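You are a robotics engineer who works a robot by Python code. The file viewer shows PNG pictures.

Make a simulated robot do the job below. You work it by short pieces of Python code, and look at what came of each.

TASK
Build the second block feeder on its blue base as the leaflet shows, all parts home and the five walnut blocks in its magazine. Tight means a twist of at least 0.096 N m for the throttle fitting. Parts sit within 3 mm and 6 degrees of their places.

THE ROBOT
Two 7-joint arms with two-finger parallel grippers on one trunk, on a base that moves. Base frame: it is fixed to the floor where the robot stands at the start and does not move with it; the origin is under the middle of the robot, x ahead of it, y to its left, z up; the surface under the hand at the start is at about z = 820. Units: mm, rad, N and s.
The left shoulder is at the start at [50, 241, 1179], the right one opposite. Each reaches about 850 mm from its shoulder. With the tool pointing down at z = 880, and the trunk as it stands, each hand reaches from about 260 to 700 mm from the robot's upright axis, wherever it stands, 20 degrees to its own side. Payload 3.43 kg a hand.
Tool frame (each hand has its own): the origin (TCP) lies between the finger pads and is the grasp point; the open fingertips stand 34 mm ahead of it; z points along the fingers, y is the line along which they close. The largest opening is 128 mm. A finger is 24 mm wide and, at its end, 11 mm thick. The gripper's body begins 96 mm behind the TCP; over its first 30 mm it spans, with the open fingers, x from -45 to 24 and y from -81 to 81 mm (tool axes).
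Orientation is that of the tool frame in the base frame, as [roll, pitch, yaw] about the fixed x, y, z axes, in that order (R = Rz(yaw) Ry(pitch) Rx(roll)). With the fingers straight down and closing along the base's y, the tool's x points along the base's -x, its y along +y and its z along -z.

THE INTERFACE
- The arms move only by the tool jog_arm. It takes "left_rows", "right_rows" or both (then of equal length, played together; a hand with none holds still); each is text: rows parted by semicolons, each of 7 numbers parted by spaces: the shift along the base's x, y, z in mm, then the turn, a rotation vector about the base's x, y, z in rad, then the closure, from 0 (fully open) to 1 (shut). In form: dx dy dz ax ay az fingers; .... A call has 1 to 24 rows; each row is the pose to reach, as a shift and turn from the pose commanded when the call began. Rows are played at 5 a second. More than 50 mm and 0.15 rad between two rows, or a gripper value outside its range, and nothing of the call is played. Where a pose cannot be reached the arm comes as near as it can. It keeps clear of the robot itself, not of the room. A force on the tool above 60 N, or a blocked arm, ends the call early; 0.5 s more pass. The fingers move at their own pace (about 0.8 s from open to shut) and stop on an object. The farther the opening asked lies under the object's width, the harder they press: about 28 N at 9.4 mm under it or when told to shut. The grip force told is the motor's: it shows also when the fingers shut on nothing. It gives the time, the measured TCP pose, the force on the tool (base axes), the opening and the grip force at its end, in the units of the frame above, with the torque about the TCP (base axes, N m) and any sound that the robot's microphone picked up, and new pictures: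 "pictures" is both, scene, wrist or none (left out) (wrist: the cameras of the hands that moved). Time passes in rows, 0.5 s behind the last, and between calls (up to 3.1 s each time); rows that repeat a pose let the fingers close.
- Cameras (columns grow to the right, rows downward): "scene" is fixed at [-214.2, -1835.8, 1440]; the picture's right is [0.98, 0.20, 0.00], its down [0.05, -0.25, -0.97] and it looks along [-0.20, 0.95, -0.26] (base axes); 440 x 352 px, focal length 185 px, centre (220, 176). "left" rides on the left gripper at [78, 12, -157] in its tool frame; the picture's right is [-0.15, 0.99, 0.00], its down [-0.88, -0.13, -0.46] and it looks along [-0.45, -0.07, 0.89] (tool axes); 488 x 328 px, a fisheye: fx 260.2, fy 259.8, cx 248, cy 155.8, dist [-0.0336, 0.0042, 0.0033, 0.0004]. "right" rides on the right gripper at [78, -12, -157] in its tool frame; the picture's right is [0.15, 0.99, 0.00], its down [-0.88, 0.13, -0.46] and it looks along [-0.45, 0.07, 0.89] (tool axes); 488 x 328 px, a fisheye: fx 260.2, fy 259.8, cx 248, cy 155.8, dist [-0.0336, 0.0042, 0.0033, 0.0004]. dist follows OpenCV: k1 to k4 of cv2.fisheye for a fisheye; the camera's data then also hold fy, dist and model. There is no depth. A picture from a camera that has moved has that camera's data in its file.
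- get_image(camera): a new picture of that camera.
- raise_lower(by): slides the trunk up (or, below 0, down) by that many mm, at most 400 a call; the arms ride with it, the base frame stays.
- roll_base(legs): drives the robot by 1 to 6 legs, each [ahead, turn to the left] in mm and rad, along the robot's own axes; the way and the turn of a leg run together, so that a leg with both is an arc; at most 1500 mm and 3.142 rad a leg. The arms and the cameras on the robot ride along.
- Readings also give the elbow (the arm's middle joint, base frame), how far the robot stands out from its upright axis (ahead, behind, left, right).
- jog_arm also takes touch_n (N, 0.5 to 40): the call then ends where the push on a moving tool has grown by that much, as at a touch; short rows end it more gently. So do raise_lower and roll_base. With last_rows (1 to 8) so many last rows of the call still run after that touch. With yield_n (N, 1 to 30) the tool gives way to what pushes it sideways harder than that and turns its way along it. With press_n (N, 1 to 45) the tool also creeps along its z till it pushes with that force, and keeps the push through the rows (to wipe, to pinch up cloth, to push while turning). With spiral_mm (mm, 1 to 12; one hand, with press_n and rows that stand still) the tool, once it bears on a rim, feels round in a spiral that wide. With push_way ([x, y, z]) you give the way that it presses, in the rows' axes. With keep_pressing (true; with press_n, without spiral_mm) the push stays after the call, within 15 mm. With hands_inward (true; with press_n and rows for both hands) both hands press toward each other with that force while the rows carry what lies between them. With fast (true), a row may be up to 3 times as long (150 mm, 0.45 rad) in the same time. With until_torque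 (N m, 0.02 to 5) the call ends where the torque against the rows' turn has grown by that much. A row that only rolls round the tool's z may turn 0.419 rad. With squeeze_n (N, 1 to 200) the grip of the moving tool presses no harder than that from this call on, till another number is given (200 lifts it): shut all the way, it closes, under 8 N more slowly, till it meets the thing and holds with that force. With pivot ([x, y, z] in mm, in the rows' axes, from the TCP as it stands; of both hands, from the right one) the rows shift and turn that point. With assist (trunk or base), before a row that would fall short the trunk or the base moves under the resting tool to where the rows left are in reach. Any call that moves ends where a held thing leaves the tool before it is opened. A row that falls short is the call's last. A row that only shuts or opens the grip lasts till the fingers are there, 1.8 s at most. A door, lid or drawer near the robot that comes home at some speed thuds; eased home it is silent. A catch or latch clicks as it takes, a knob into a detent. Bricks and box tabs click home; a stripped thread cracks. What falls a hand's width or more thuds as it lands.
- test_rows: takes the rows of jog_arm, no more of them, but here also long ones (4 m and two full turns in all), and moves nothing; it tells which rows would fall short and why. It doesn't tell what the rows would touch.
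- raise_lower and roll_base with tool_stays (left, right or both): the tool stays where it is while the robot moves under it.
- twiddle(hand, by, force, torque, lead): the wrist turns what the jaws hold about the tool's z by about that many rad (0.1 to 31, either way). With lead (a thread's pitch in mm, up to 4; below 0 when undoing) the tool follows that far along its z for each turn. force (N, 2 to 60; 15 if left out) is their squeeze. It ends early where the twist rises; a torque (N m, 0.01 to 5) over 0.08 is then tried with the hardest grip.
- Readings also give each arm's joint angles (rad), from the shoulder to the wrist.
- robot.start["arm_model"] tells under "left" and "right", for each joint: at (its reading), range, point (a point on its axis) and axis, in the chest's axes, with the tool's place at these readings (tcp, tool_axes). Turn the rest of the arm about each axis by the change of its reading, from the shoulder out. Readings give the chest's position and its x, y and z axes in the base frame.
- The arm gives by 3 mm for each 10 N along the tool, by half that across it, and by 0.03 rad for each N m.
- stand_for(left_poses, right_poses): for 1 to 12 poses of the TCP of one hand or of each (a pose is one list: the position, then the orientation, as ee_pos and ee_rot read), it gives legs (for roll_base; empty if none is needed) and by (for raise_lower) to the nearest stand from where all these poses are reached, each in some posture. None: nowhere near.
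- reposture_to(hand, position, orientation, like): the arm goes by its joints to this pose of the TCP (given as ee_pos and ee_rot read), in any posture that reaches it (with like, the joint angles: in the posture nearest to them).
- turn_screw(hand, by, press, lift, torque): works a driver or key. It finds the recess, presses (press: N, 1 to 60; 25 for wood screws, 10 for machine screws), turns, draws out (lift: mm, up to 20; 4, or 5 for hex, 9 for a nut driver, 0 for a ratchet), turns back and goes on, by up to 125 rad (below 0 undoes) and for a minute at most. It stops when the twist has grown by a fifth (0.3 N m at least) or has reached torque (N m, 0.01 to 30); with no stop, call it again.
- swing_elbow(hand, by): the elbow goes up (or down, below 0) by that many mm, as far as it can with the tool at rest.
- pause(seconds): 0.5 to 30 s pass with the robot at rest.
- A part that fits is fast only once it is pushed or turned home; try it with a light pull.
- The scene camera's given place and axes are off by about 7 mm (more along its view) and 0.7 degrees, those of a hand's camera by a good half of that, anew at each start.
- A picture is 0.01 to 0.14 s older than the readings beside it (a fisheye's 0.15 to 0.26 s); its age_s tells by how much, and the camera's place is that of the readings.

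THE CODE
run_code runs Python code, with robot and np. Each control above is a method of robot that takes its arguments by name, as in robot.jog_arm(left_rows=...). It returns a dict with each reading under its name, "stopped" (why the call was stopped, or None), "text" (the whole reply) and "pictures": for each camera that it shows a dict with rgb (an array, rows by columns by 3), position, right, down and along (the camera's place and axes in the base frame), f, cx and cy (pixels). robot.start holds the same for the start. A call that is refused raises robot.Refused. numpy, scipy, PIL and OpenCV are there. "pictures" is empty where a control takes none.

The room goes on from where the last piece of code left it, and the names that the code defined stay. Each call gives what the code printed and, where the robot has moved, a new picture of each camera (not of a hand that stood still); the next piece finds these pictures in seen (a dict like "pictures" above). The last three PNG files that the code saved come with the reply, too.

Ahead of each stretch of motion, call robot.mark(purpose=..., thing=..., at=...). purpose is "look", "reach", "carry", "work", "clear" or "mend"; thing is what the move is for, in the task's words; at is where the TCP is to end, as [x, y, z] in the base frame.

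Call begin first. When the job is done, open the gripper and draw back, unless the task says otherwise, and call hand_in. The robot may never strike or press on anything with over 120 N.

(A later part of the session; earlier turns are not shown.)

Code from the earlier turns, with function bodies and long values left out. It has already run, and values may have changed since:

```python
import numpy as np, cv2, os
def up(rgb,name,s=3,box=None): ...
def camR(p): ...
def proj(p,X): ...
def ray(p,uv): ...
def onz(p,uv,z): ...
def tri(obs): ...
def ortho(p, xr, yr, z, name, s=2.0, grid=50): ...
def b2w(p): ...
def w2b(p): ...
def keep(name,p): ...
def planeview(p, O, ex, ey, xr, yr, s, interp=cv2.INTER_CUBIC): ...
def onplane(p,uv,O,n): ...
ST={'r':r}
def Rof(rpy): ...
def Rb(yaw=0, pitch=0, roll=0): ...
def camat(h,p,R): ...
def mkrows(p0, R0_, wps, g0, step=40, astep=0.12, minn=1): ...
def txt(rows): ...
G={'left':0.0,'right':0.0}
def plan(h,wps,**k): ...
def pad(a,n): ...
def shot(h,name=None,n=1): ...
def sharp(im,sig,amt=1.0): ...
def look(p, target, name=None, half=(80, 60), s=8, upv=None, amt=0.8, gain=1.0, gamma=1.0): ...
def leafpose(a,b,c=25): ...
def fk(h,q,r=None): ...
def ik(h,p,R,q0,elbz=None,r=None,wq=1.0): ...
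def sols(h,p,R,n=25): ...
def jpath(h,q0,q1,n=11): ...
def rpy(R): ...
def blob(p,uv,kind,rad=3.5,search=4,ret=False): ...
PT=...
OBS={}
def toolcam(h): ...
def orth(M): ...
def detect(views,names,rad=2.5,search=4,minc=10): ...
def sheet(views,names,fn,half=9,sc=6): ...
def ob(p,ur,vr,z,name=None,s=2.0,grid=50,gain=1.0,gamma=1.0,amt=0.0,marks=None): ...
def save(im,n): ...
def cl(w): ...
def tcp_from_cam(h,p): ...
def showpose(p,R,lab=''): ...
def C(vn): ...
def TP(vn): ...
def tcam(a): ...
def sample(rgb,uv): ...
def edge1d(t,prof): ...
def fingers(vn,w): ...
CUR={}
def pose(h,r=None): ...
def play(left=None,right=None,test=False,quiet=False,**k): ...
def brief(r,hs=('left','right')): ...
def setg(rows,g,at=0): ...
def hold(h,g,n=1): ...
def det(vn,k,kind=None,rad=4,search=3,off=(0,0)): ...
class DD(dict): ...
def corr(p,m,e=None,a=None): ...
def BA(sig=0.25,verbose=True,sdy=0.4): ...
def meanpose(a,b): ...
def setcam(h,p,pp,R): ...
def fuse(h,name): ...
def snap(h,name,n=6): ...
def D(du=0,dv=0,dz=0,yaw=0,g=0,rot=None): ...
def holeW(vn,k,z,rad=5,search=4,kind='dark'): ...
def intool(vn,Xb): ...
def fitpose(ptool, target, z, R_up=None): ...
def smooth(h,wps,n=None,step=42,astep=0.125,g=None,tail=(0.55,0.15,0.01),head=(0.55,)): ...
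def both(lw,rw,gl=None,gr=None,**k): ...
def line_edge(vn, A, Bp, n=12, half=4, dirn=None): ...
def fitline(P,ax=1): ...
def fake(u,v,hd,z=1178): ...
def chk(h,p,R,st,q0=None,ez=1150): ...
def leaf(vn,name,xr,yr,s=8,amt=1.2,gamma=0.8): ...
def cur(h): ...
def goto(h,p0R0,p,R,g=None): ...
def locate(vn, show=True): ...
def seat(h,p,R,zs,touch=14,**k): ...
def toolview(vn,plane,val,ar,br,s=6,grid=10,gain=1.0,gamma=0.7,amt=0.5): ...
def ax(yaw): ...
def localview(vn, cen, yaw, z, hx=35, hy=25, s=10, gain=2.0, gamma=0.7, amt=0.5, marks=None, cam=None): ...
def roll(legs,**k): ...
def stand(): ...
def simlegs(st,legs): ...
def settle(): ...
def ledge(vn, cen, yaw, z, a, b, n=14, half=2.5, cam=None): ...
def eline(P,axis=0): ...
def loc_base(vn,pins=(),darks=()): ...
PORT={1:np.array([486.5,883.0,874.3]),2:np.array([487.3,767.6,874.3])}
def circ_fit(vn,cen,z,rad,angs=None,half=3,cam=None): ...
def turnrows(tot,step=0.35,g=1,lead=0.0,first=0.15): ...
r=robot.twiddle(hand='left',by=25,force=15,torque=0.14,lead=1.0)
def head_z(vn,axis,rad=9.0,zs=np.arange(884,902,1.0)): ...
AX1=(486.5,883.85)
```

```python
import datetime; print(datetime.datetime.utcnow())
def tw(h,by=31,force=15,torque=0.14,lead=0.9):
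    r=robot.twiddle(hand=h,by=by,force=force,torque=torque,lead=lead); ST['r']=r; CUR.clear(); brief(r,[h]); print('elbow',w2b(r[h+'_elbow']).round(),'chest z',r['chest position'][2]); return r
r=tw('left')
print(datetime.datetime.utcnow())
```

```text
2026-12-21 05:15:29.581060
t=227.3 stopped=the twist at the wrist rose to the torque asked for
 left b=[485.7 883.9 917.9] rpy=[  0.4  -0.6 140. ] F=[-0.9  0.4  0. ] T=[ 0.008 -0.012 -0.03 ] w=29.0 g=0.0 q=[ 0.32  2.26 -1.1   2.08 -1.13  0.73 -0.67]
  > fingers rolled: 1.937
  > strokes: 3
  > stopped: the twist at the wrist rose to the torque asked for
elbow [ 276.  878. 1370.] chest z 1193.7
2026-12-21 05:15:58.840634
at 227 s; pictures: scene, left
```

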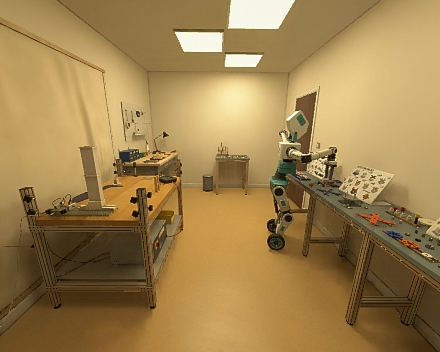

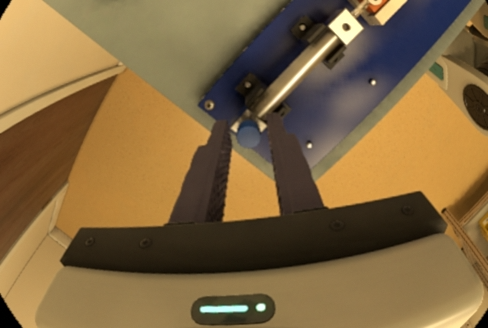

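```python
G['left']=cl(29)
r=play(hold('left',1,3)); print([ (k,v) for k,v in r.items() if 'mean' in k])
rows=np.array([[0,0,0,0,0,-a,1] for a in (0.01,0.02,0.03,0.03,0.03)])
r=play(rows); print([ (k,v) for k,v in r.items() if 'mean' in k])
```

```text
t=228.5 stopped=None
 left b=[485.7 883.9 917.9] rpy=[  0.4  -0.6 140. ] F=[-0.2  0.1  0.1] T=[0.004 0.02  0.   ] w=17.6 g=27.1 q=[ 0.32  2.26 -1.1   2.08 -1.13  0.73 -0.67]
[('left_mean force', [-0.15, 0.1, 0.09]), ('right_mean force', [-0.17, -0.07, -0.16])]
t=229.6 stopped=None
 left b=[485.7 883.9 917.9] rpy=[  0.3  -0.5 138.8] F=[ 0.4 -0.6 -0.2] T=[-0.013  0.033  0.2  ] w=17.6 g=28.1 q=[ 0.32  2.26 -1.1   2.08 -1.13  0.74 -0.69]
[('left_mean force', [0.1, -0.06, 0.23]), ('right_mean force', [0.5, 0.0, -0.6])]
at 230 s; pictures: scene, left
```

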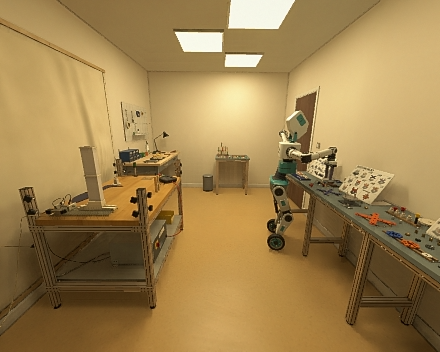

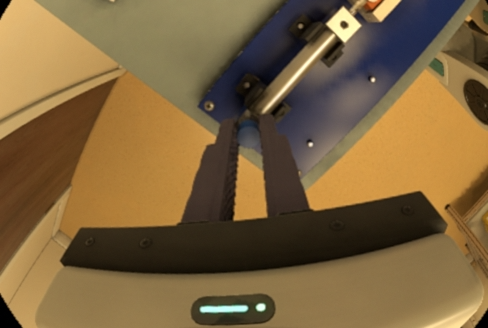

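```python
robot.mark(purpose='clear',thing='first throttle fitting',at=b2w((487,884,955)).round().tolist())
r=play(hold('left',cl(34),1),quiet=True)
r=play(np.array([D(0,0,15,0,cl(34)),D(0,0,38,0,cl(34))]),quiet=True)
robot.mark(purpose='reach',thing='second throttle fitting',at=b2w((596,249.5,877.5)).round().tolist())
r=robot.swing_elbow(hand='left',by=-190); ST['r']=r; CUR.clear(); brief(r,['left']); print(w2b(r['left_elbow']))
L=smooth('left',[((596.3,249.5,945),Rb(180),None),((596.3,249.5,905),None,None)],step=46,astep=0.14,tail=(0.4,0.05))
t=play(L,test=True)
if 'every row' in t['text']:
    r=play(L); settle(); snap('left','L40')
    print(circ_fit('L40',(596.3,249.5),855,9,np.arange(100,261,10)),w2b(TP('L40')[0]))
```

```text
t=233.4 stopped=None
 left b=[486.7 883.5 955.4] rpy=[  0.1  -0.5 138.5] F=[ 0.4 -0.3 -0.6] T=[0.004 0.02  0.05 ] w=33.7 g=0.0 q=[ 1.55  2.13 -1.57  2.08 -1.56  1.55 -0.54]
[ 185.53578611  922.44937101 1194.        ]
17 rows: every row is in reach
t=237.1 stopped=None
 left b=[593.8 249.1 904.2] rpy=[  -0.1   -0.1 -179.9] F=[1.1 0.3 0.3] T=[-0.004 -0.02   0.04 ] w=33.7 g=0.1 q=[ 1.47  0.05 -1.62  1.37 -1.66  1.5   1.56]
L40 pic-read [ 0.8 -0.4 -0.3] [-0.5 -3.1 -0. ]  [595.3  249.54 904.65] [  -0.08   -0.15 -179.86]
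(array([596.46, 250.1 ,   9.11]), np.float64(0.06), 17) [595.29689793 249.54359085 904.64677961]
at 238 s; pictures: scene, left
```

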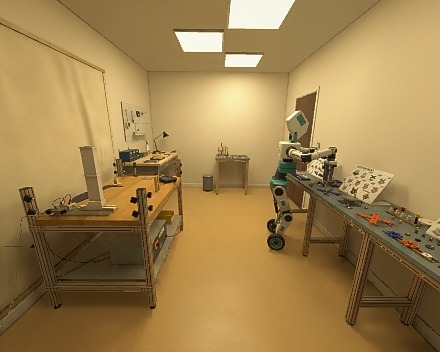

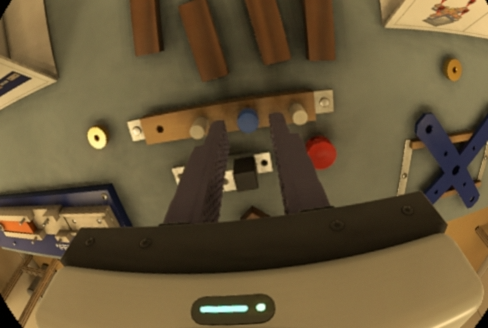

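```python
r=play(smooth('left',[((596.45,250.1,877.8),Rb(180),None)],step=18,tail=(0.4,0.05)),quiet=True)
r=play(hold('left',1,2))
snap('left','L41',4); pl=w2b(pose('left')[0])
save(toolview('L41','z',pl[2]-855,(-25,25),(-22,22),14),'b.png')
robot.mark(purpose='carry',thing='second throttle fitting',at=b2w((PORT[2][0],PORT[2][1],921)).round().tolist())
L=smooth('left',[((pl[0],pl[1],915),None,None),((pl[0]-15,pl[1]+50,955),Rb(188),None),((PORT[2][0],PORT[2][1],955),Rb(270),None),((PORT[2][0],PORT[2][1],936),None,None)],step=46,astep=0.14,tail=(0.4,0.05),head=(0.3,))
t=play(L,test=True)
if 'every row' in t['text']:
    r=play(L); settle(); snap('left','L42')
    loc_base('L42',[('V2',4),('V1',4),('B2',3.5),('B1',3.5)])
    save(np.hstack([ob('L42',(455,520),(735,805),874.3,None,s=11,grid=10,gain=1.1,gamma=0.8,amt=0.5),toolview('L42','z',pl[2]-855,(-32.5,32.5),(-35,30),11)]),'a.png')
```

```text
t=239.9 stopped=None
 left b=[596.9 250.3 878.7] rpy=[   0.2    0.1 -179.9] F=[-0.2 -0.6 -0.7] T=[ 0.015 -0.024 -0.01 ] w=17.5 g=28.0 q=[ 1.43  0.05 -1.64  1.35 -1.69  1.46  1.54]
L41 pic-read [ 0.6 -0.6 -1.4] [-0.  -1.2 -1.6]  [597.24 249.98 878.02] [   0.21    0.02 -179.96]
16 rows: every row is in reach
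t=243.5 stopped=None
 left b=[484.9 767.9 935.8] rpy=[  0.1   0.2 -90.6] F=[ 0.   0.1 -0.2] T=[-0.006  0.022 -0.01 ] w=17.5 g=27.9 q=[ 1.5   1.98 -1.6   2.38 -1.61  1.49  2.2 ]
L42 pic-read [ 2.5 -0.  -1. ] [ 1.4 -0.3  2.2]  [486.29 767.65 935.38] [  0.1    0.25 -90.53]
L42 corr [ 0.3 -0.2  0.1] [-0.1 -0.1 -0.2] {'V2': [-0.1, 0.0], 'V1': [0.0, -0.0], 'B2': [0.0, -0.0], 'B1': [0.0, 0.1]}
  true [486.55 767.47 935.45] [  0.11   0.25 -90.54]
at 244 s; pictures: scene, left, b.png, a.png
```

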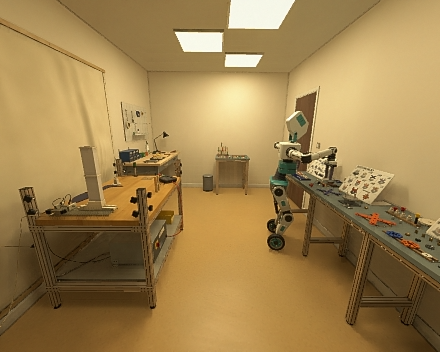

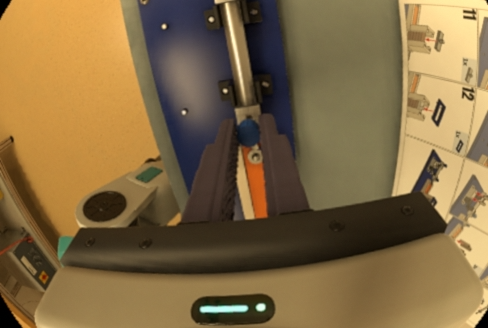

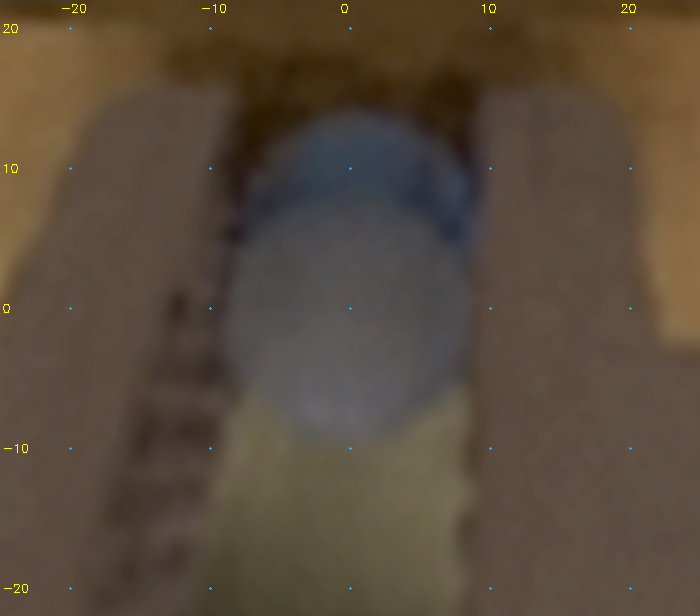

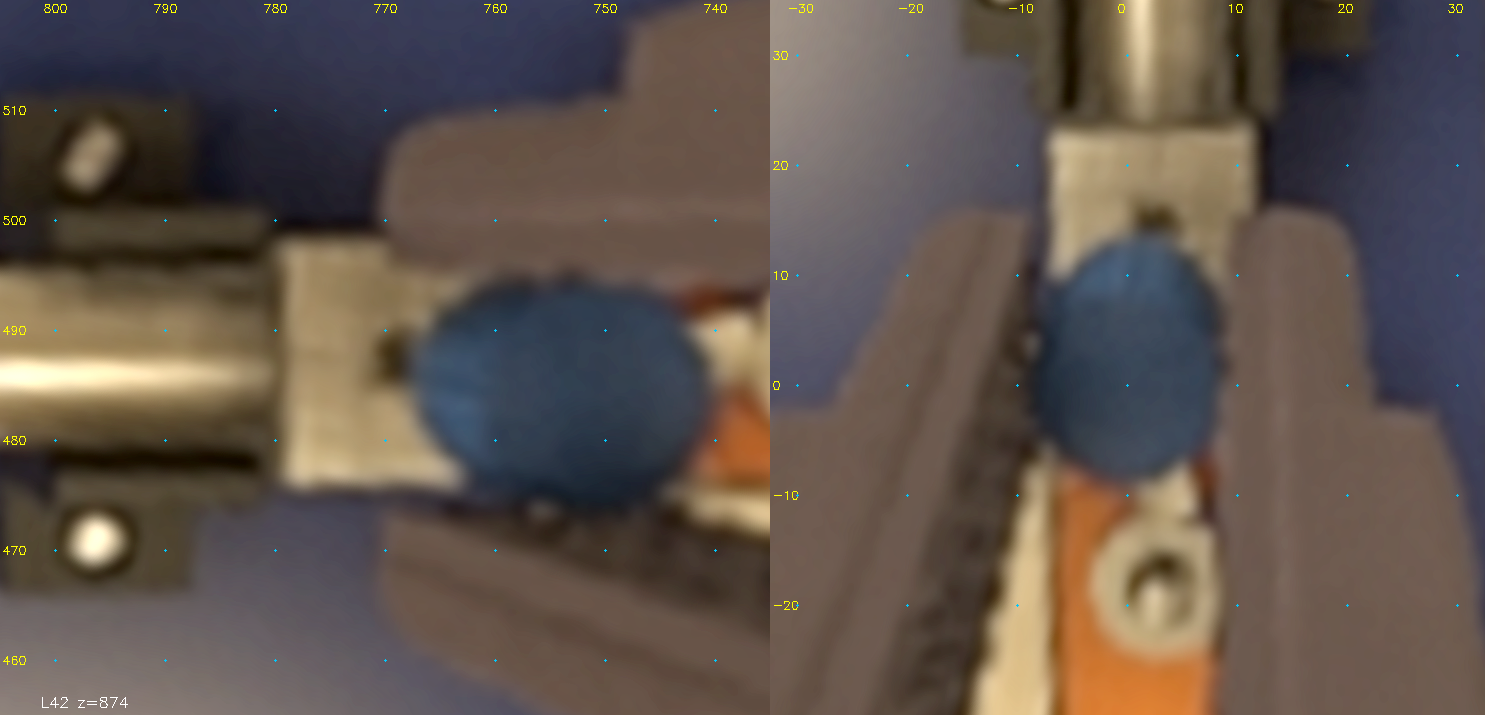

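```python
cen=(487,768)
e=[np.median(ledge('L42',cen,0,874.3,(x,4),(x,9),4,2.5)[:,0]) for x in (-11,11.5)]; o=np.median(ledge('L42',cen,0,874.3,(-8,11),(8,11),6,2.5)[:,1]); print(e,o)
p=w2b(TP('L42')[0]); du=487+np.mean(e)-p[0]; dv=768+o-11.15-p[1]+0.1; print(du,dv)
r=play(np.array([D(du,dv,-z,0,1) for z in (3,7,11,14,17,20,23)]),touch_n=4)
settle(); snap('left','L43'); loc_base('L43',[('V2',4.5),('V1',4.5),('B2',4),('B1',4)])
```

```text
[np.float64(-10.963578847050684), np.float64(11.094756497070193)] 10.983918104693316
0.5114201715166473 0.46137905579300875
t=245.8 stopped=stopped in row 6 (left hand): the force on the tool changed by as much as was asked; the commanded pose now lies on the row's line, as far along as the tool got
 left b=[486.9 767.6 921.4] rpy=[  0.1   0.3 -90. ] F=[0.4 0.1 0.5] T=[-0.027  0.016 -0.02 ] w=17.5 g=28.0 q=[ 1.48  1.97 -1.63  2.38 -1.65  1.44  2.21]
  > stopped in row 6 (left hand): the force on the tool changed by as much as was asked; the commanded pose now lies on the row's line, as far along as the tool got
L43 pic-read [ 1.  -1.3 -1.4] [4.1 0.6 0.9]  [487.37 766.95 920.72] [  0.07   0.23 -89.99]
L43 corr [-0.3  0.6 -0.1] [ 0.   0.1 -0.4] {'V2': [-0.1, 0.0], 'V1': [0.1, -0.1], 'B2': [0.1, 0.1], 'B1': [-0.2, -0.0]}
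  true [487.1  767.56 920.65] [  0.07   0.22 -90.01]
at 246 s; pictures: scene, left
```

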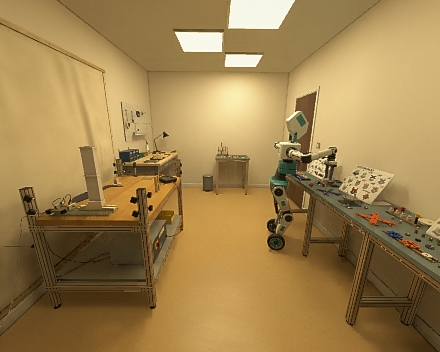

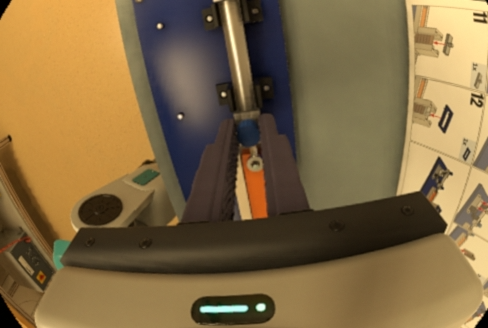

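```python
robot.mark(purpose='work',thing='second throttle fitting',at=b2w((487.1,767.7,917)).round().tolist())
r=play(turnrows(4.9),press_n=6,until_torque=0.1)
r=play(np.array([D(0,0,4.5,0,1),D(0,0,4.5,0,1),D(0,0,4.5,0,1)]))
```

```text
t=249.7 stopped=None
 left b=[485.8 768.5 920.4] rpy=[  0.1   0.2 -10.7] F=[ 0.1 -0.6  6. ] T=[-0.009  0.053  0.04 ] w=17.5 g=28.7 q=[ 1.12  1.98 -1.37  2.38 -1.61  1.29 -2.68]
t=250.3 stopped=None
 left b=[485.8 768.6 920.5] rpy=[ -0.1   0.2 -10.8] F=[ 2.5 -2.5 -5.9] T=[-0.024 -0.015  0.   ] w=17.5 g=27.9 q=[ 1.12  1.98 -1.37  2.38 -1.61  1.29 -2.68]
at 250 s; pictures: scene, left
```

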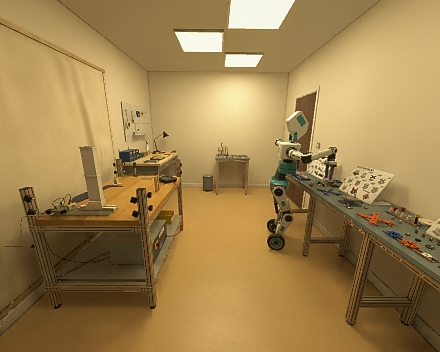

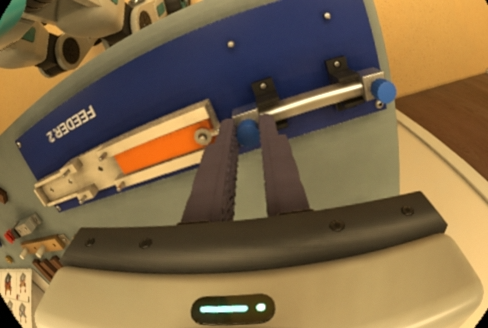

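```python
def stroke(h,a=5.2,dz=0.0):
    g=cl(29); back=turnrows(-a,step=0.4,g=g,first=0.2); back[:,2]+=dz
    rows=np.vstack([[0,0,dz,0,0,0,g],back,np.r_[back[-1,:6],g],np.r_[back[-1,:6],1]])
    play(**{h:rows})
    return play(**{h:turnrows(a,step=0.38,lead=1.0)},until_torque=0.09)
r=stroke('left',5.2,-2.2)
if r['stopped'] is None: r=stroke('left',5.2)
print(w2b(r['left_elbow']))
```

```text
t=254.5 stopped=None
 left b=[485.7 768.9 920.2] rpy=[ -0.2   0.1 -73.1] F=[-0.8 -0.3  0.5] T=[0. 0. 0.] w=17.5 g=27.6 q=[ 1.19  1.97 -1.43  2.37 -1.62  1.32  2.51]
t=257.9 stopped=None
 left b=[486.9 768.3 919.3] rpy=[ -0.1   0.1 -10.9] F=[0.6 0.6 2. ] T=[ 0.008 -0.012  0.   ] w=17.5 g=28.2 q=[ 1.13  1.98 -1.38  2.38 -1.61  1.29 -2.68]
t=262.3 stopped=None
 left b=[487.  768.7 919.5] rpy=[  0.    0.3 -73.1] F=[ 0.2  0.5 -0.1] T=[ 0.018 -0.014  0.01 ] w=17.5 g=28.0 q=[ 1.18  1.97 -1.42  2.38 -1.62  1.31  2.51]
t=265.6 stopped=None
 left b=[486.8 768.1 918.8] rpy=[  0.1   0.1 -10.9] F=[ 0.1 -1.4 -0.2] T=[-0.032 -0.055  0.04 ] w=17.5 g=27.5 q=[ 1.11  1.97 -1.37  2.38 -1.62  1.29 -2.67]
[ 244.82582256  927.55834135 1238.9       ]
at 266 s; pictures: scene
```

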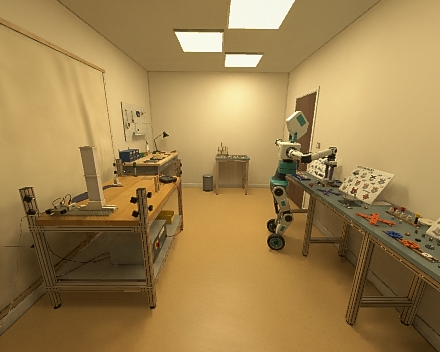

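```python
r=tw('left',by=20,torque=0.15,lead=1.0)
```

```text
t=321.6 stopped=the twist at the wrist rose to the torque asked for
 left b=[486.8 767.2 917.8] rpy=[   0.1   -0.1 -155.9] F=[-1.2 -1.2 -0.1] T=[-0.018  0.014  0.   ] w=28.5 g=0.0 q=[ 0.48  2.09 -0.95  2.37 -1.5   0.98  1.07]
  > fingers rolled: 9.739
  > strokes: 7
  > stopped: the twist at the wrist rose to the torque asked for
elbow [ 277.  905. 1321.] chest z 1190.3
at 322 s; pictures: scene, left
```

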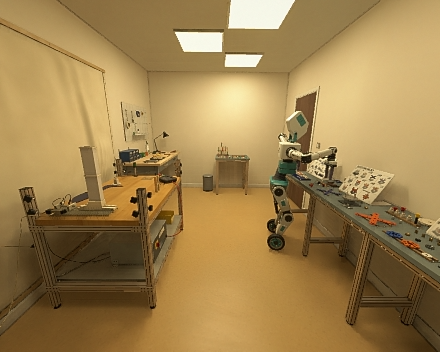

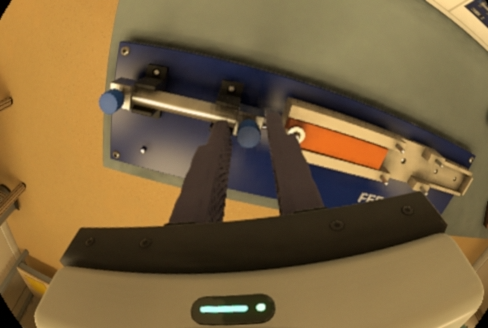

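```python
G['left']=cl(28.5)
robot.mark(purpose='clear',thing='second throttle fitting',at=b2w((487,767,955)).round().tolist())
r=play(np.array([D(0,0,15,0,cl(44)),D(0,0,38,0,cl(44))]),quiet=True)
vd=PT['va1']-PT['va2']; vyaw=np.degrees(np.arctan2(vd[1],vd[0])); vm=(PT['va1']+PT['va2'])/2; gv=vm+6*ax(vyaw); print(vyaw,vm,gv)
robot.mark(purpose='reach',thing='valve',at=b2w((gv[0],gv[1],864)).round().tolist())
r=robot.swing_elbow(hand='left',by=-135); ST['r']=r; CUR.clear(); brief(r,['left']); print(w2b(r['left_elbow']))
L=smooth('left',[((gv[0],gv[1],945),Rb(vyaw),None),((gv[0],gv[1],905),None,None)],step=46,astep=0.14,tail=(0.4,0.05))
t=play(L,test=True)
if 'every row' in t['text']:
    r=play(L); settle(); snap('left','L44')
    loc_base('L44',[],[('va2',4),('vp1',4),('vp2',4),('nut',3)])
    save(np.hstack([localview('L44',vm,vyaw,z,60,25,9,gain=1.2,gamma=0.7) for z in (828,850)]),'a.png')
```

```text
92.54621634295637 [536.96693125 286.85791669 827.08358649] [536.70037985 292.85199296 827.08358649]
t=324.5 stopped=None
 left b=[486.9 768.6 956.2] rpy=[   0.1   -0.1 -155.9] F=[ 0.4 -0.1  0. ] T=[ 0.039 -0.008  0.02 ] w=43.6 g=0.0 q=[ 1.47  1.98 -1.49  2.38 -1.55  1.53  1.05]
[ 230.23933229  930.59878566 1203.8       ]
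17 rows: every row is in reach
t=328.2 stopped=None
 left b=[535.5 291.7 903.7] rpy=[ 0.2  0.2 92.5] F=[ 0.3 -0.1  0.2] T=[-0.002 -0.01   0.   ] w=43.6 g=0.2 q=[ 1.43  0.19 -1.59  1.72 -1.71  1.55  0.24]
L44 pic-read [ 2.1 -2.1 -1.1] [-0.1 -2.5 -1.2]  [537.8  293.29 903.87] [ 0.13  0.05 92.56]
L44 corr [-1.1 -0.   0.1] [0.5 0.2 0.6] {'va2': [0.7, 0.0], 'vp1': [-0.2, -0.8], 'vp2': [-0.3, 0.0], 'nut': [0.5, 4.4]}
  true [536.74 293.29 903.98] [ 0.14  0.08 92.6 ]
at 329 s; pictures: scene, left, a.png
```

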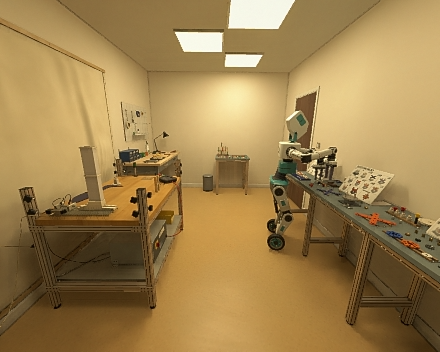

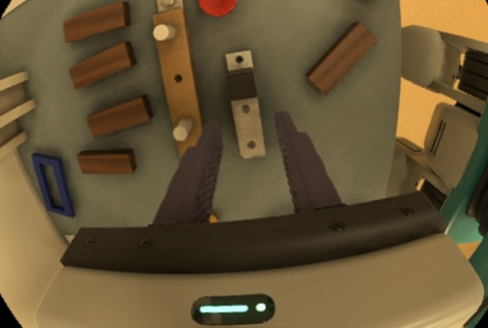

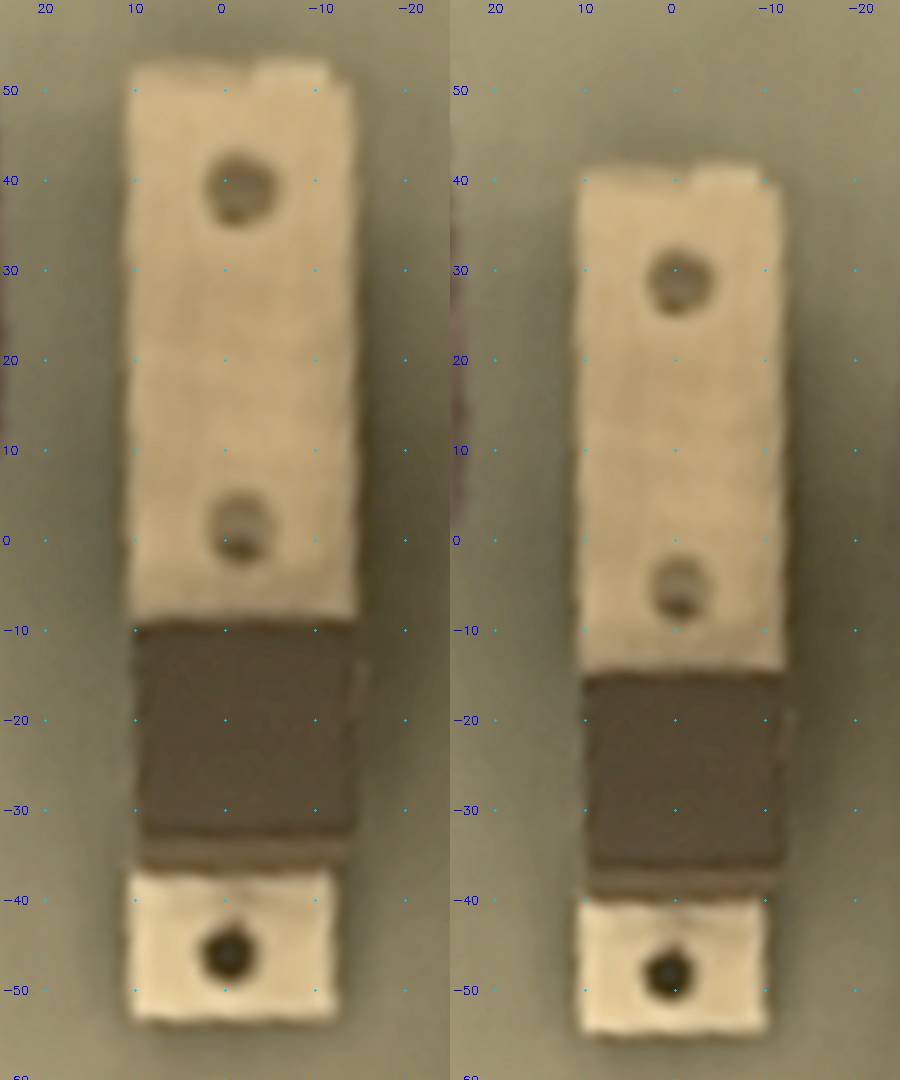

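```python
OBS.pop(('L44','nut'),None)
gv2=gv-0.55*ax(vyaw+90)
r=play(smooth('left',[((gv2[0],gv2[1],864),Rb(vyaw),None)],step=20,tail=(0.4,0.05)),quiet=True)
r=play(hold('left',1,2))
snap('left','L45'); pl=w2b(TP('L45')[0])
hv=holeW('L45','va2',828,5); print(hv,pl)
p,R=TP('L45'); yw=np.degrees(np.arctan2(*w2b(-R[:,0])[1::-1])); dloc=np.array([(hv-pl)@ax(yw),(hv-pl)@ax(yw+90)]); print(yw,dloc)
save(np.hstack([localview('L45',pl,yw,z,65,25,8,gain=1.2,gamma=0.7) for z in (828,850)]),'a.png')
```

```text
t=331.1 stopped=None
 left b=[536.2 292.  864.7] rpy=[ 0.1  0.1 92.6] F=[ 0.2 -0.5 -0.6] T=[ 0.029 -0.006 -0.01 ] w=22.0 g=27.8 q=[ 1.37  0.18 -1.65  1.69 -1.78  1.48  0.22]
L45 pic-read [ 2.5  1.  -1.1] [-0.5 -1.5 -1.5]  [537.43 292.54 864.17] [ 0.05  0.04 92.55]
[539.66373332 240.88737765 828.        ] [537.42705397 292.54425083 864.16579657]
92.55113240036577 [-51.7052326    0.06483389]
at 331 s; pictures: scene, left, a.png
```

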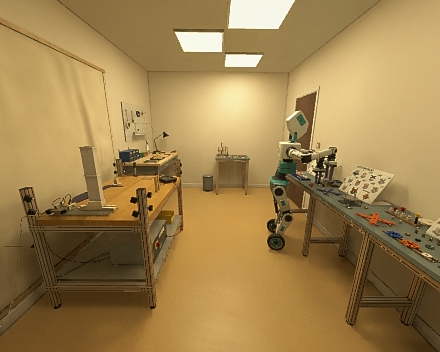

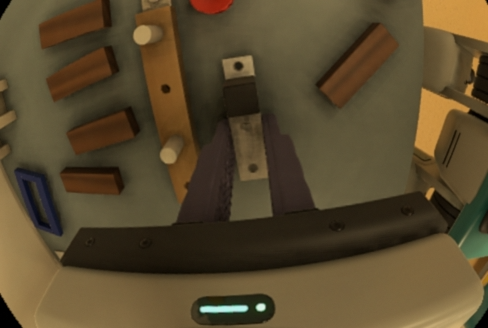

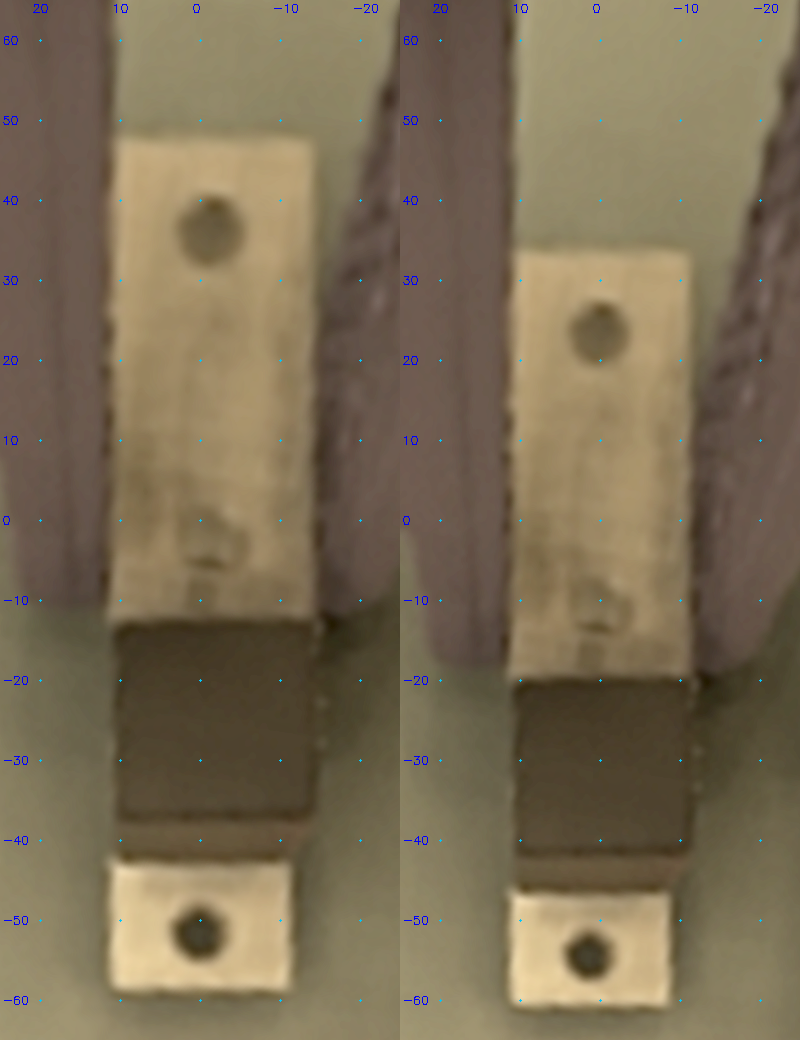

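```python
pV=PT['V2']+51.6*ax(90.35); RV=Rb(90.35); print(pV)
robot.mark(purpose='carry',thing='valve',at=b2w((pV[0],pV[1],880)).round().tolist())
L=smooth('left',[((pl[0],pl[1],938),None,None),((470,560,938),RV,None),((pV[0],pV[1],938),RV,None),((pV[0],pV[1],889.5),None,None)],step=46,tail=(0.4,0.05))
t=play(L,test=True)
if 'every row' in t['text']:
    r=play(L); settle(); snap('left','L46')
    loc_base('L46',[('B2',4),('A2',3.5)])
    save(ob('L46',(395,470),(750,800),841.3,None,s=14,grid=10,gain=1.1,gamma=0.7,amt=0.5,marks=[PT['V2']]),'a.png')
```

```text
[419.50815315 825.89291175 841.41917315]
17 rows: left hand would fall short: row 8, 9, 10, 11, 12, 13, 14, 15, 16, 17 (row 8: joint 4 at its end (1 is at the shoulder); short by 16.0 mm and 0.0 rad; another posture of the arm reaches the last pose; with assist the robot looks for a place from which the rows are in reach)
at 331 s; pictures: scene
```

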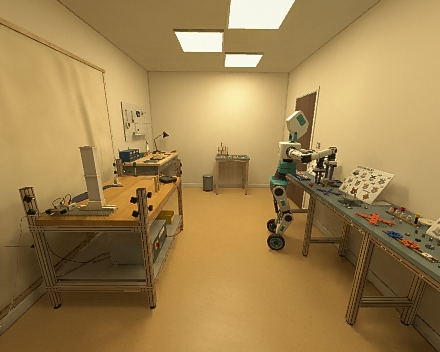

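```python
L=smooth('left',[((pl[0],pl[1],935),None,None),((520,640,952),RV,None),((470,760,952),RV,None),((pV[0],pV[1],945),RV,None),((pV[0],pV[1],889.5),None,None)],step=46,tail=(0.4,0.05))
t=play(L,test=True)
if 'every row' in t['text']:
    r=play(L); settle(); snap('left','L46')
    loc_base('L46',[('B2',4),('A2',3.5)])
    save(ob('L46',(395,470),(750,800),841.3,None,s=14,grid=10,gain=1.1,gamma=0.7,amt=0.5,marks=[PT['V2']]),'a.png')
```

```text
17 rows: every row is in reach
t=334.8 stopped=None
 left b=[418.3 827.1 888.1] rpy=[-0.1  0.1 90.5] F=[ 0.4  0.1 -0.8] T=[-0.018  0.014  0.02 ] w=22.0 g=28.2 q=[ 1.44  2.3  -1.77  2.39 -1.73  1.31 -1.23]
L46 pic-read [ 2.2 -0.6 -0.8] [-2.6 -2.7  1.7]  [419.49 826.41 888.11] [-0.23  0.04 90.53]
L46 corr [-0.7 -0.1  1.5] [ 0.1 -0.   0.4] {'B2': [-0.3, -0.6], 'A2': [2.7, 10.2]}
  true [418.77 826.34 889.58] [-0.23  0.04 90.55]
at 335 s; pictures: scene, left, a.png
```

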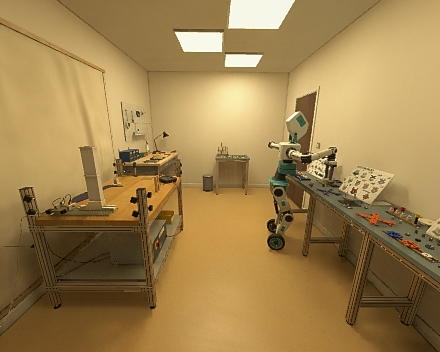

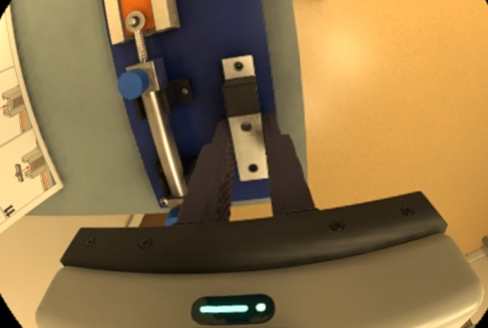

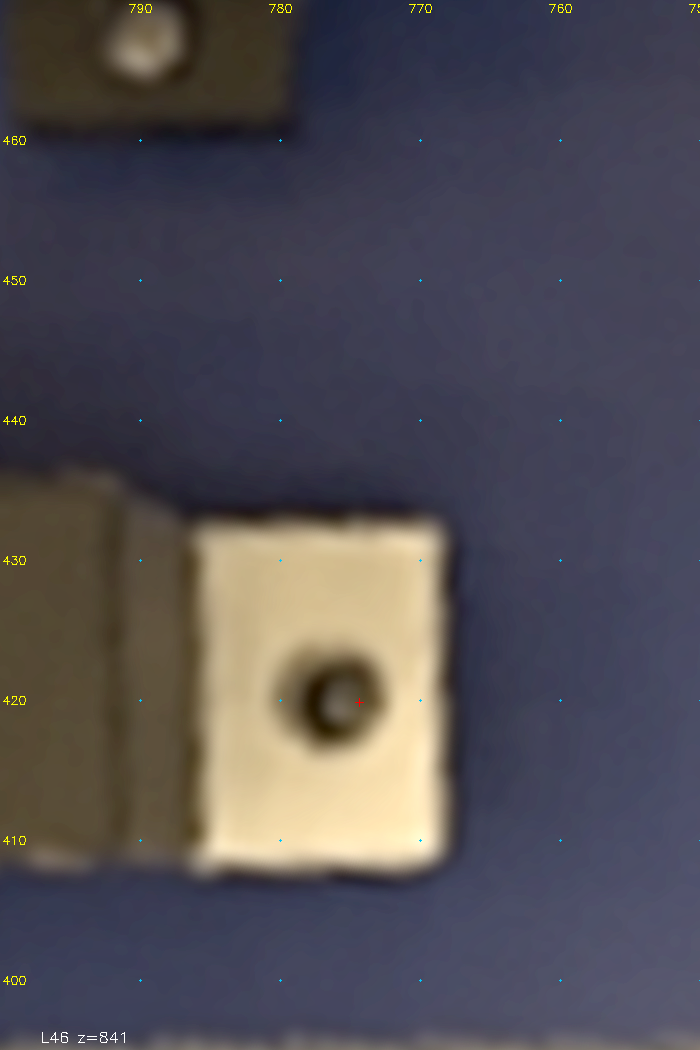

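```python
OBS.pop(('L46','A2'),None); locate('L46')
robot.mark(purpose='work',thing='valve',at=b2w((pV[0],pV[1],880)).round().tolist())
r=seat('left',pV,RV,[887.5,884,880,876,873])
```

```text
L46 corr [-0.1 -0.3 -0.1] [-0.   0.  -0.1] {'B2': [0.0, -0.0]}
  true [419.41 826.13 888.03] [-0.22  0.04 90.52]
t=337.1 stopped=stopped in row 5 (left hand): the force on the tool changed by as much as was asked; the commanded pose now lies on the row's line, as far along as the tool got
 left b=[419.4 826.  880.3] rpy=[ 0.1  0.2 90. ] F=[ 0.1 -1.9 -0.8] T=[0.184 0.002 0.01 ] w=22.0 g=27.8 q=[ 1.43  2.27 -1.8   2.38 -1.76  1.28 -1.22]
  > heard: snap
  > stopped in row 5 (left hand): the force on the tool changed by as much as was asked; the commanded pose now lies on the row's line, as far along as the tool got
at 337 s; pictures: scene, left
```

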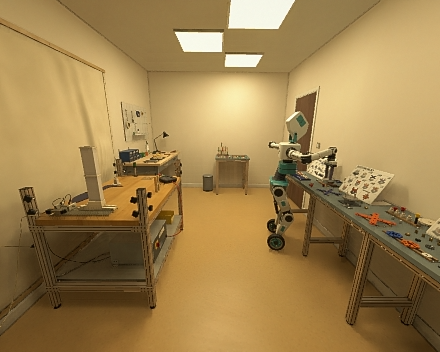

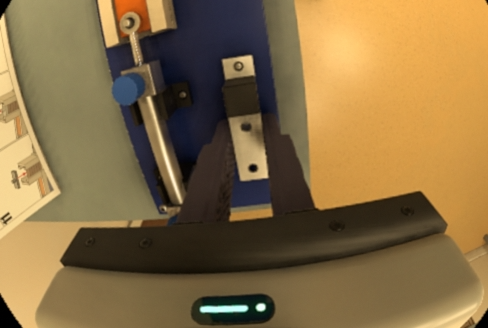

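```python
robot.mark(purpose='clear',thing='valve',at=b2w((425,820,945)).round().tolist())
r=play(hold('left',cl(36),1),quiet=True)
pl=w2b(pose('left')[0]); S1=np.array([595.7,293.6]); S2=np.array([596.0,206.0])
L=smooth('left',[((pl[0],pl[1],945),None,None),((480,750,950),None,None),((S1[0],S1[1],935),Rb(90),None),((S1[0],S1[1],908),None,None)],step=46,tail=(0.4,0.05),head=(0.4,))
t=play(L,test=True)
if 'every row' in t['text']:
    robot.mark(purpose='reach',thing='first silencer',at=b2w((S1[0],S1[1],877)).round().tolist())
    r=play(L); settle(); snap('left','L47')
    print(circ_fit('L47',S1,860.5,6.5,np.arange(0,181,10)),circ_fit('L47',S2,860.5,6.5),w2b(TP('L47')[0]))
    save(ob('L47',(575,615),(190,315),860.5,None,s=12,grid=10,gamma=0.8,amt=0.5),'a.png')
```

```text
17 rows: every row is in reach
t=341.5 stopped=None
 left b=[594.4 292.9 908.6] rpy=[-0.1  0.1 90.1] F=[ 0.   0.  -0.2] T=[ 0.031  0.004 -0.01 ] w=36.0 g=0.2 q=[ 1.41  0.19 -1.53  1.54 -1.73  1.58  0.  ]
L47 pic-read [ 2.2 -1.5  0.4] [-2.7  1.1 -0.7]  [595.62 291.87 909.08] [-0.12  0.04 90.11]
(array([596.02, 293.  ,   6.37]), np.float64(0.06), 19) (array([596.69, 205.41,   6.53]), np.float64(0.04), 30) [595.61775227 291.87141397 909.08143219]
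at 342 s; pictures: scene, left, a.png
```

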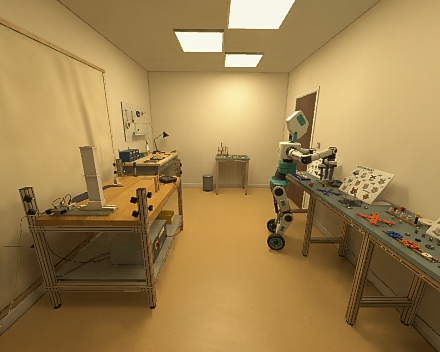

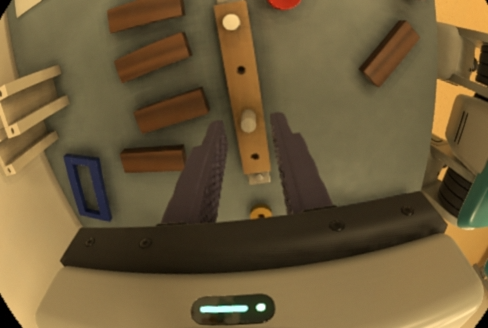

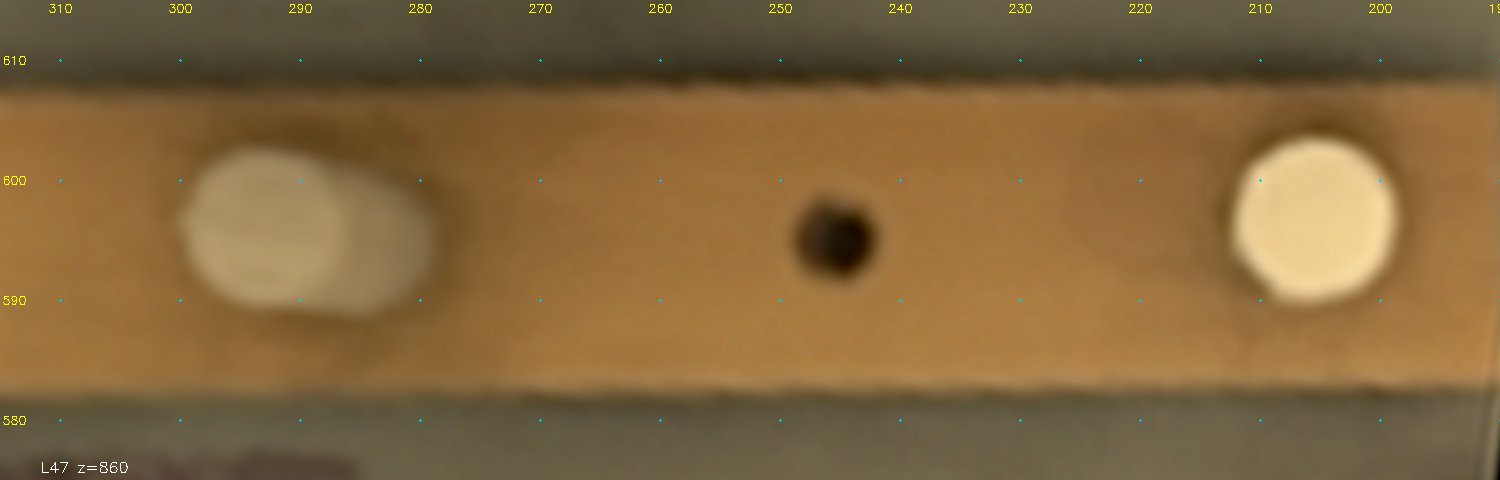

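```python
def pick_sil(xy,vn):
    r=play(smooth('left',[((xy[0],xy[1],877),Rb(90),None)],step=18,tail=(0.4,0.05)),quiet=True)
    r=play(hold('left',1,2)); snap('left',vn,4); pl=w2b(TP(vn)[0])
    x=circ_fit(vn,pl,860.5,6.5,np.arange(50,131,8),half=2); print('in hand',x,pl); return pl,x[0][1]+x[0][2]-6.45-pl[1]
def carry_sil(pl,port,off,vn):
    L=smooth('left',[((pl[0],pl[1],915),None,None),((pl[0]-8,pl[1]+50,950),None,None),((520,660,958),None,None),((470,775,958),None,None),((port[0],port[1]-off,955),None,None),((port[0],port[1]-off,927),None,None)],step=46,tail=(0.4,0.05),head=(0.3,))
    t=play(L,test=True)
    if 'every row' in t['text']:
        r=play(L); settle(); snap('left',vn); loc_base(vn,[('B2',3.5),('V2',3.5)])
        save(np.hstack([ob(vn,(395,445),(790,870),866,None,s=12,grid=10,gain=1.1,gamma=0.8,amt=0.5),toolview(vn,'z',16.5,(-25,25),(-30,20),12)]),'a.png')
VP={1:np.array([419.3,849.2,866]),2:np.array([419.5,815.0,866])}
pl,off=pick_sil((596.0,293.0),'L48'); print(off); off=float(np.clip(off,-1,1))
robot.mark(purpose='carry',thing='first silencer',at=b2w((VP[1][0],VP[1][1],906)).round().tolist())
carry_sil(pl,VP[1],off,'L49')
```

```text
t=344.1 stopped=None
 left b=[594.6 294.9 876.6] rpy=[-0.1 -0.3 90.1] F=[-0.4 -0.3  0.2] T=[ 0.008 -0.012  0.02 ] w=11.6 g=27.9 q=[ 1.36  0.2  -1.56  1.53 -1.78  1.52 -0.01]
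L48 pic-read [ 3.1 -1.6 -0.5] [-3.9  1.   1.1]  [596.11 294.05 876.33] [-0.12 -0.46 90.16]
in hand (array([596.04, 293.31,   6.48]), np.float64(0.09), 9) [596.11032725 294.05448287 876.32610097]
-0.7144828748232612
17 rows: every row is in reach
t=347.8 stopped=None
 left b=[416.8 850.7 926.3] rpy=[ 0.  -0.2 90.1] F=[ 0.6 -0.4  0.5] T=[0.008 0.039 0.02 ] w=11.6 g=28.0 q=[ 1.39  2.34 -1.61  2.34 -1.6   1.36 -1.35]
L49 pic-read [2.  0.5 0. ] [-1.1 -1.9  1.6]  [417.9  850.6  926.61] [-0.02 -0.26 90.12]
L49 corr [-0.3  0.4  0.2] [ 0.1  0.  -0.5] {'B2': [-1.1, -0.4], 'V2': [5.5, 3.2]}
  true [417.61 851.02 926.79] [-0.02 -0.26 90.09]
at 348 s; pictures: scene, left, a.png
```

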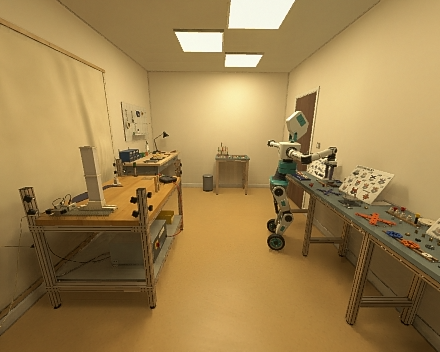

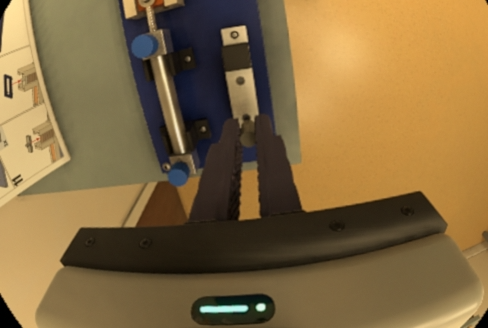

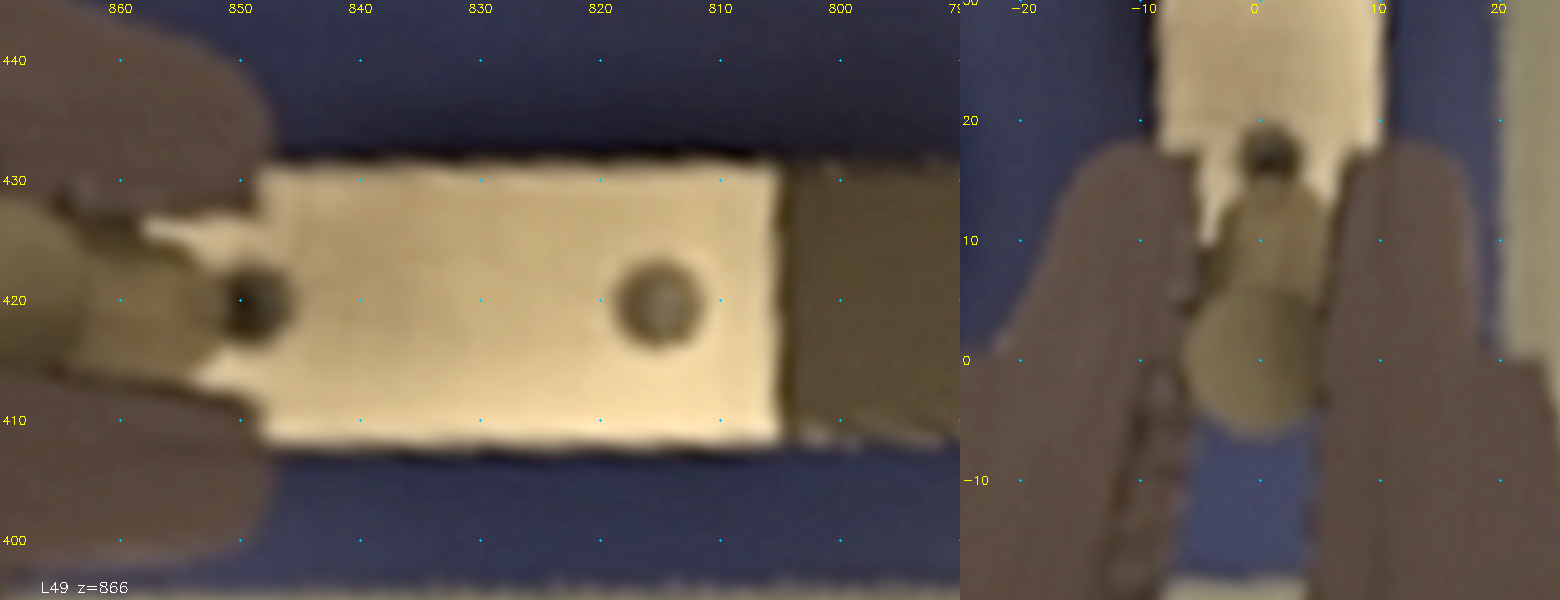

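```python
print(circ_fit('L49',(419.5,815),866,3.6,half=2),circ_fit('L49',(419.5,849),866,3.6,np.arange(200,341,10),half=2))
robot.mark(purpose='work',thing='first silencer',at=b2w((VP[1][0],VP[1][1],906)).round().tolist())
r=play(np.array([D(1.9,-1.6,-z,0,1) for z in (1,4,8,12,16,20,24,28)]),touch_n=12)
```

```text
(array([419.53, 815.04,   3.7 ]), np.float64(0.03), 30) (array([419.59, 849.03,   3.5 ]), np.float64(0.05), 15)
t=350.4 stopped=stopped in row 8 (left hand): the force on the tool changed by as much as was asked; the commanded pose now lies on the row's line, as far along as the tool got
 left b=[420.6 849.  910. ] rpy=[ 0.2 -0.1 90.1] F=[-3.   0.1  0.4] T=[-0.052  0.093 -0.02 ] w=11.6 g=28.6 q=[ 1.42  2.31 -1.7   2.33 -1.66  1.32 -1.33]
  > heard: snap
  > stopped in row 8 (left hand): the force on the tool changed by as much as was asked; the commanded pose now lies on the row's line, as far along as the tool got
at 350 s; pictures: scene, left
```

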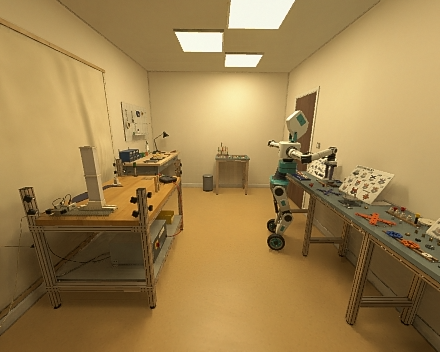

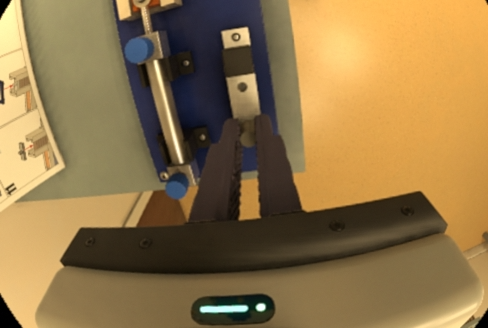

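```python
robot.mark(purpose='clear',thing='first silencer',at=b2w((425,840,950)).round().tolist())
r=play(hold('left',cl(30),1),quiet=True)
pl=w2b(pose('left')[0]); S2=np.array([596.3,206.0])
L=smooth('left',[((pl[0],pl[1],950),None,None),((485,750,952),None,None),((S2[0],S2[1],935),Rb(90),None),((S2[0],S2[1],905),None,None)],step=46,tail=(0.4,0.05),head=(0.4,))
t=play(L,test=True)
if 'every row' in t['text']:
    robot.mark(purpose='reach',thing='second silencer',at=b2w((S2[0],S2[1],877)).round().tolist())
    r=play(L); settle(); snap('left','L50')
    x=circ_fit('L50',S2,860.5,6.5,np.arange(0,181,10)); print(x,w2b(TP('L50')[0]))
```

```text
19 rows: every row is in reach
t=355.4 stopped=None
 left b=[593.1 207.1 905.7] rpy=[-0.4  0.2 89.8] F=[ 0.3 -0.5 -0.1] T=[ 0.006 -0.022  0.03 ] w=29.6 g=0.0 q=[ 1.42 -0.1  -1.55  1.18 -1.73  1.55 -0.07]
L50 pic-read [ 2.  -1.1 -2.9] [-4.7  2.2 -1.9]  [594.19 206.78 904.15] [-0.32  0.09 89.73]
(array([596.4 , 205.65,   6.29]), np.float64(0.08), 19) [594.18658055 206.78329735 904.1501136 ]
at 356 s; pictures: scene, left
```

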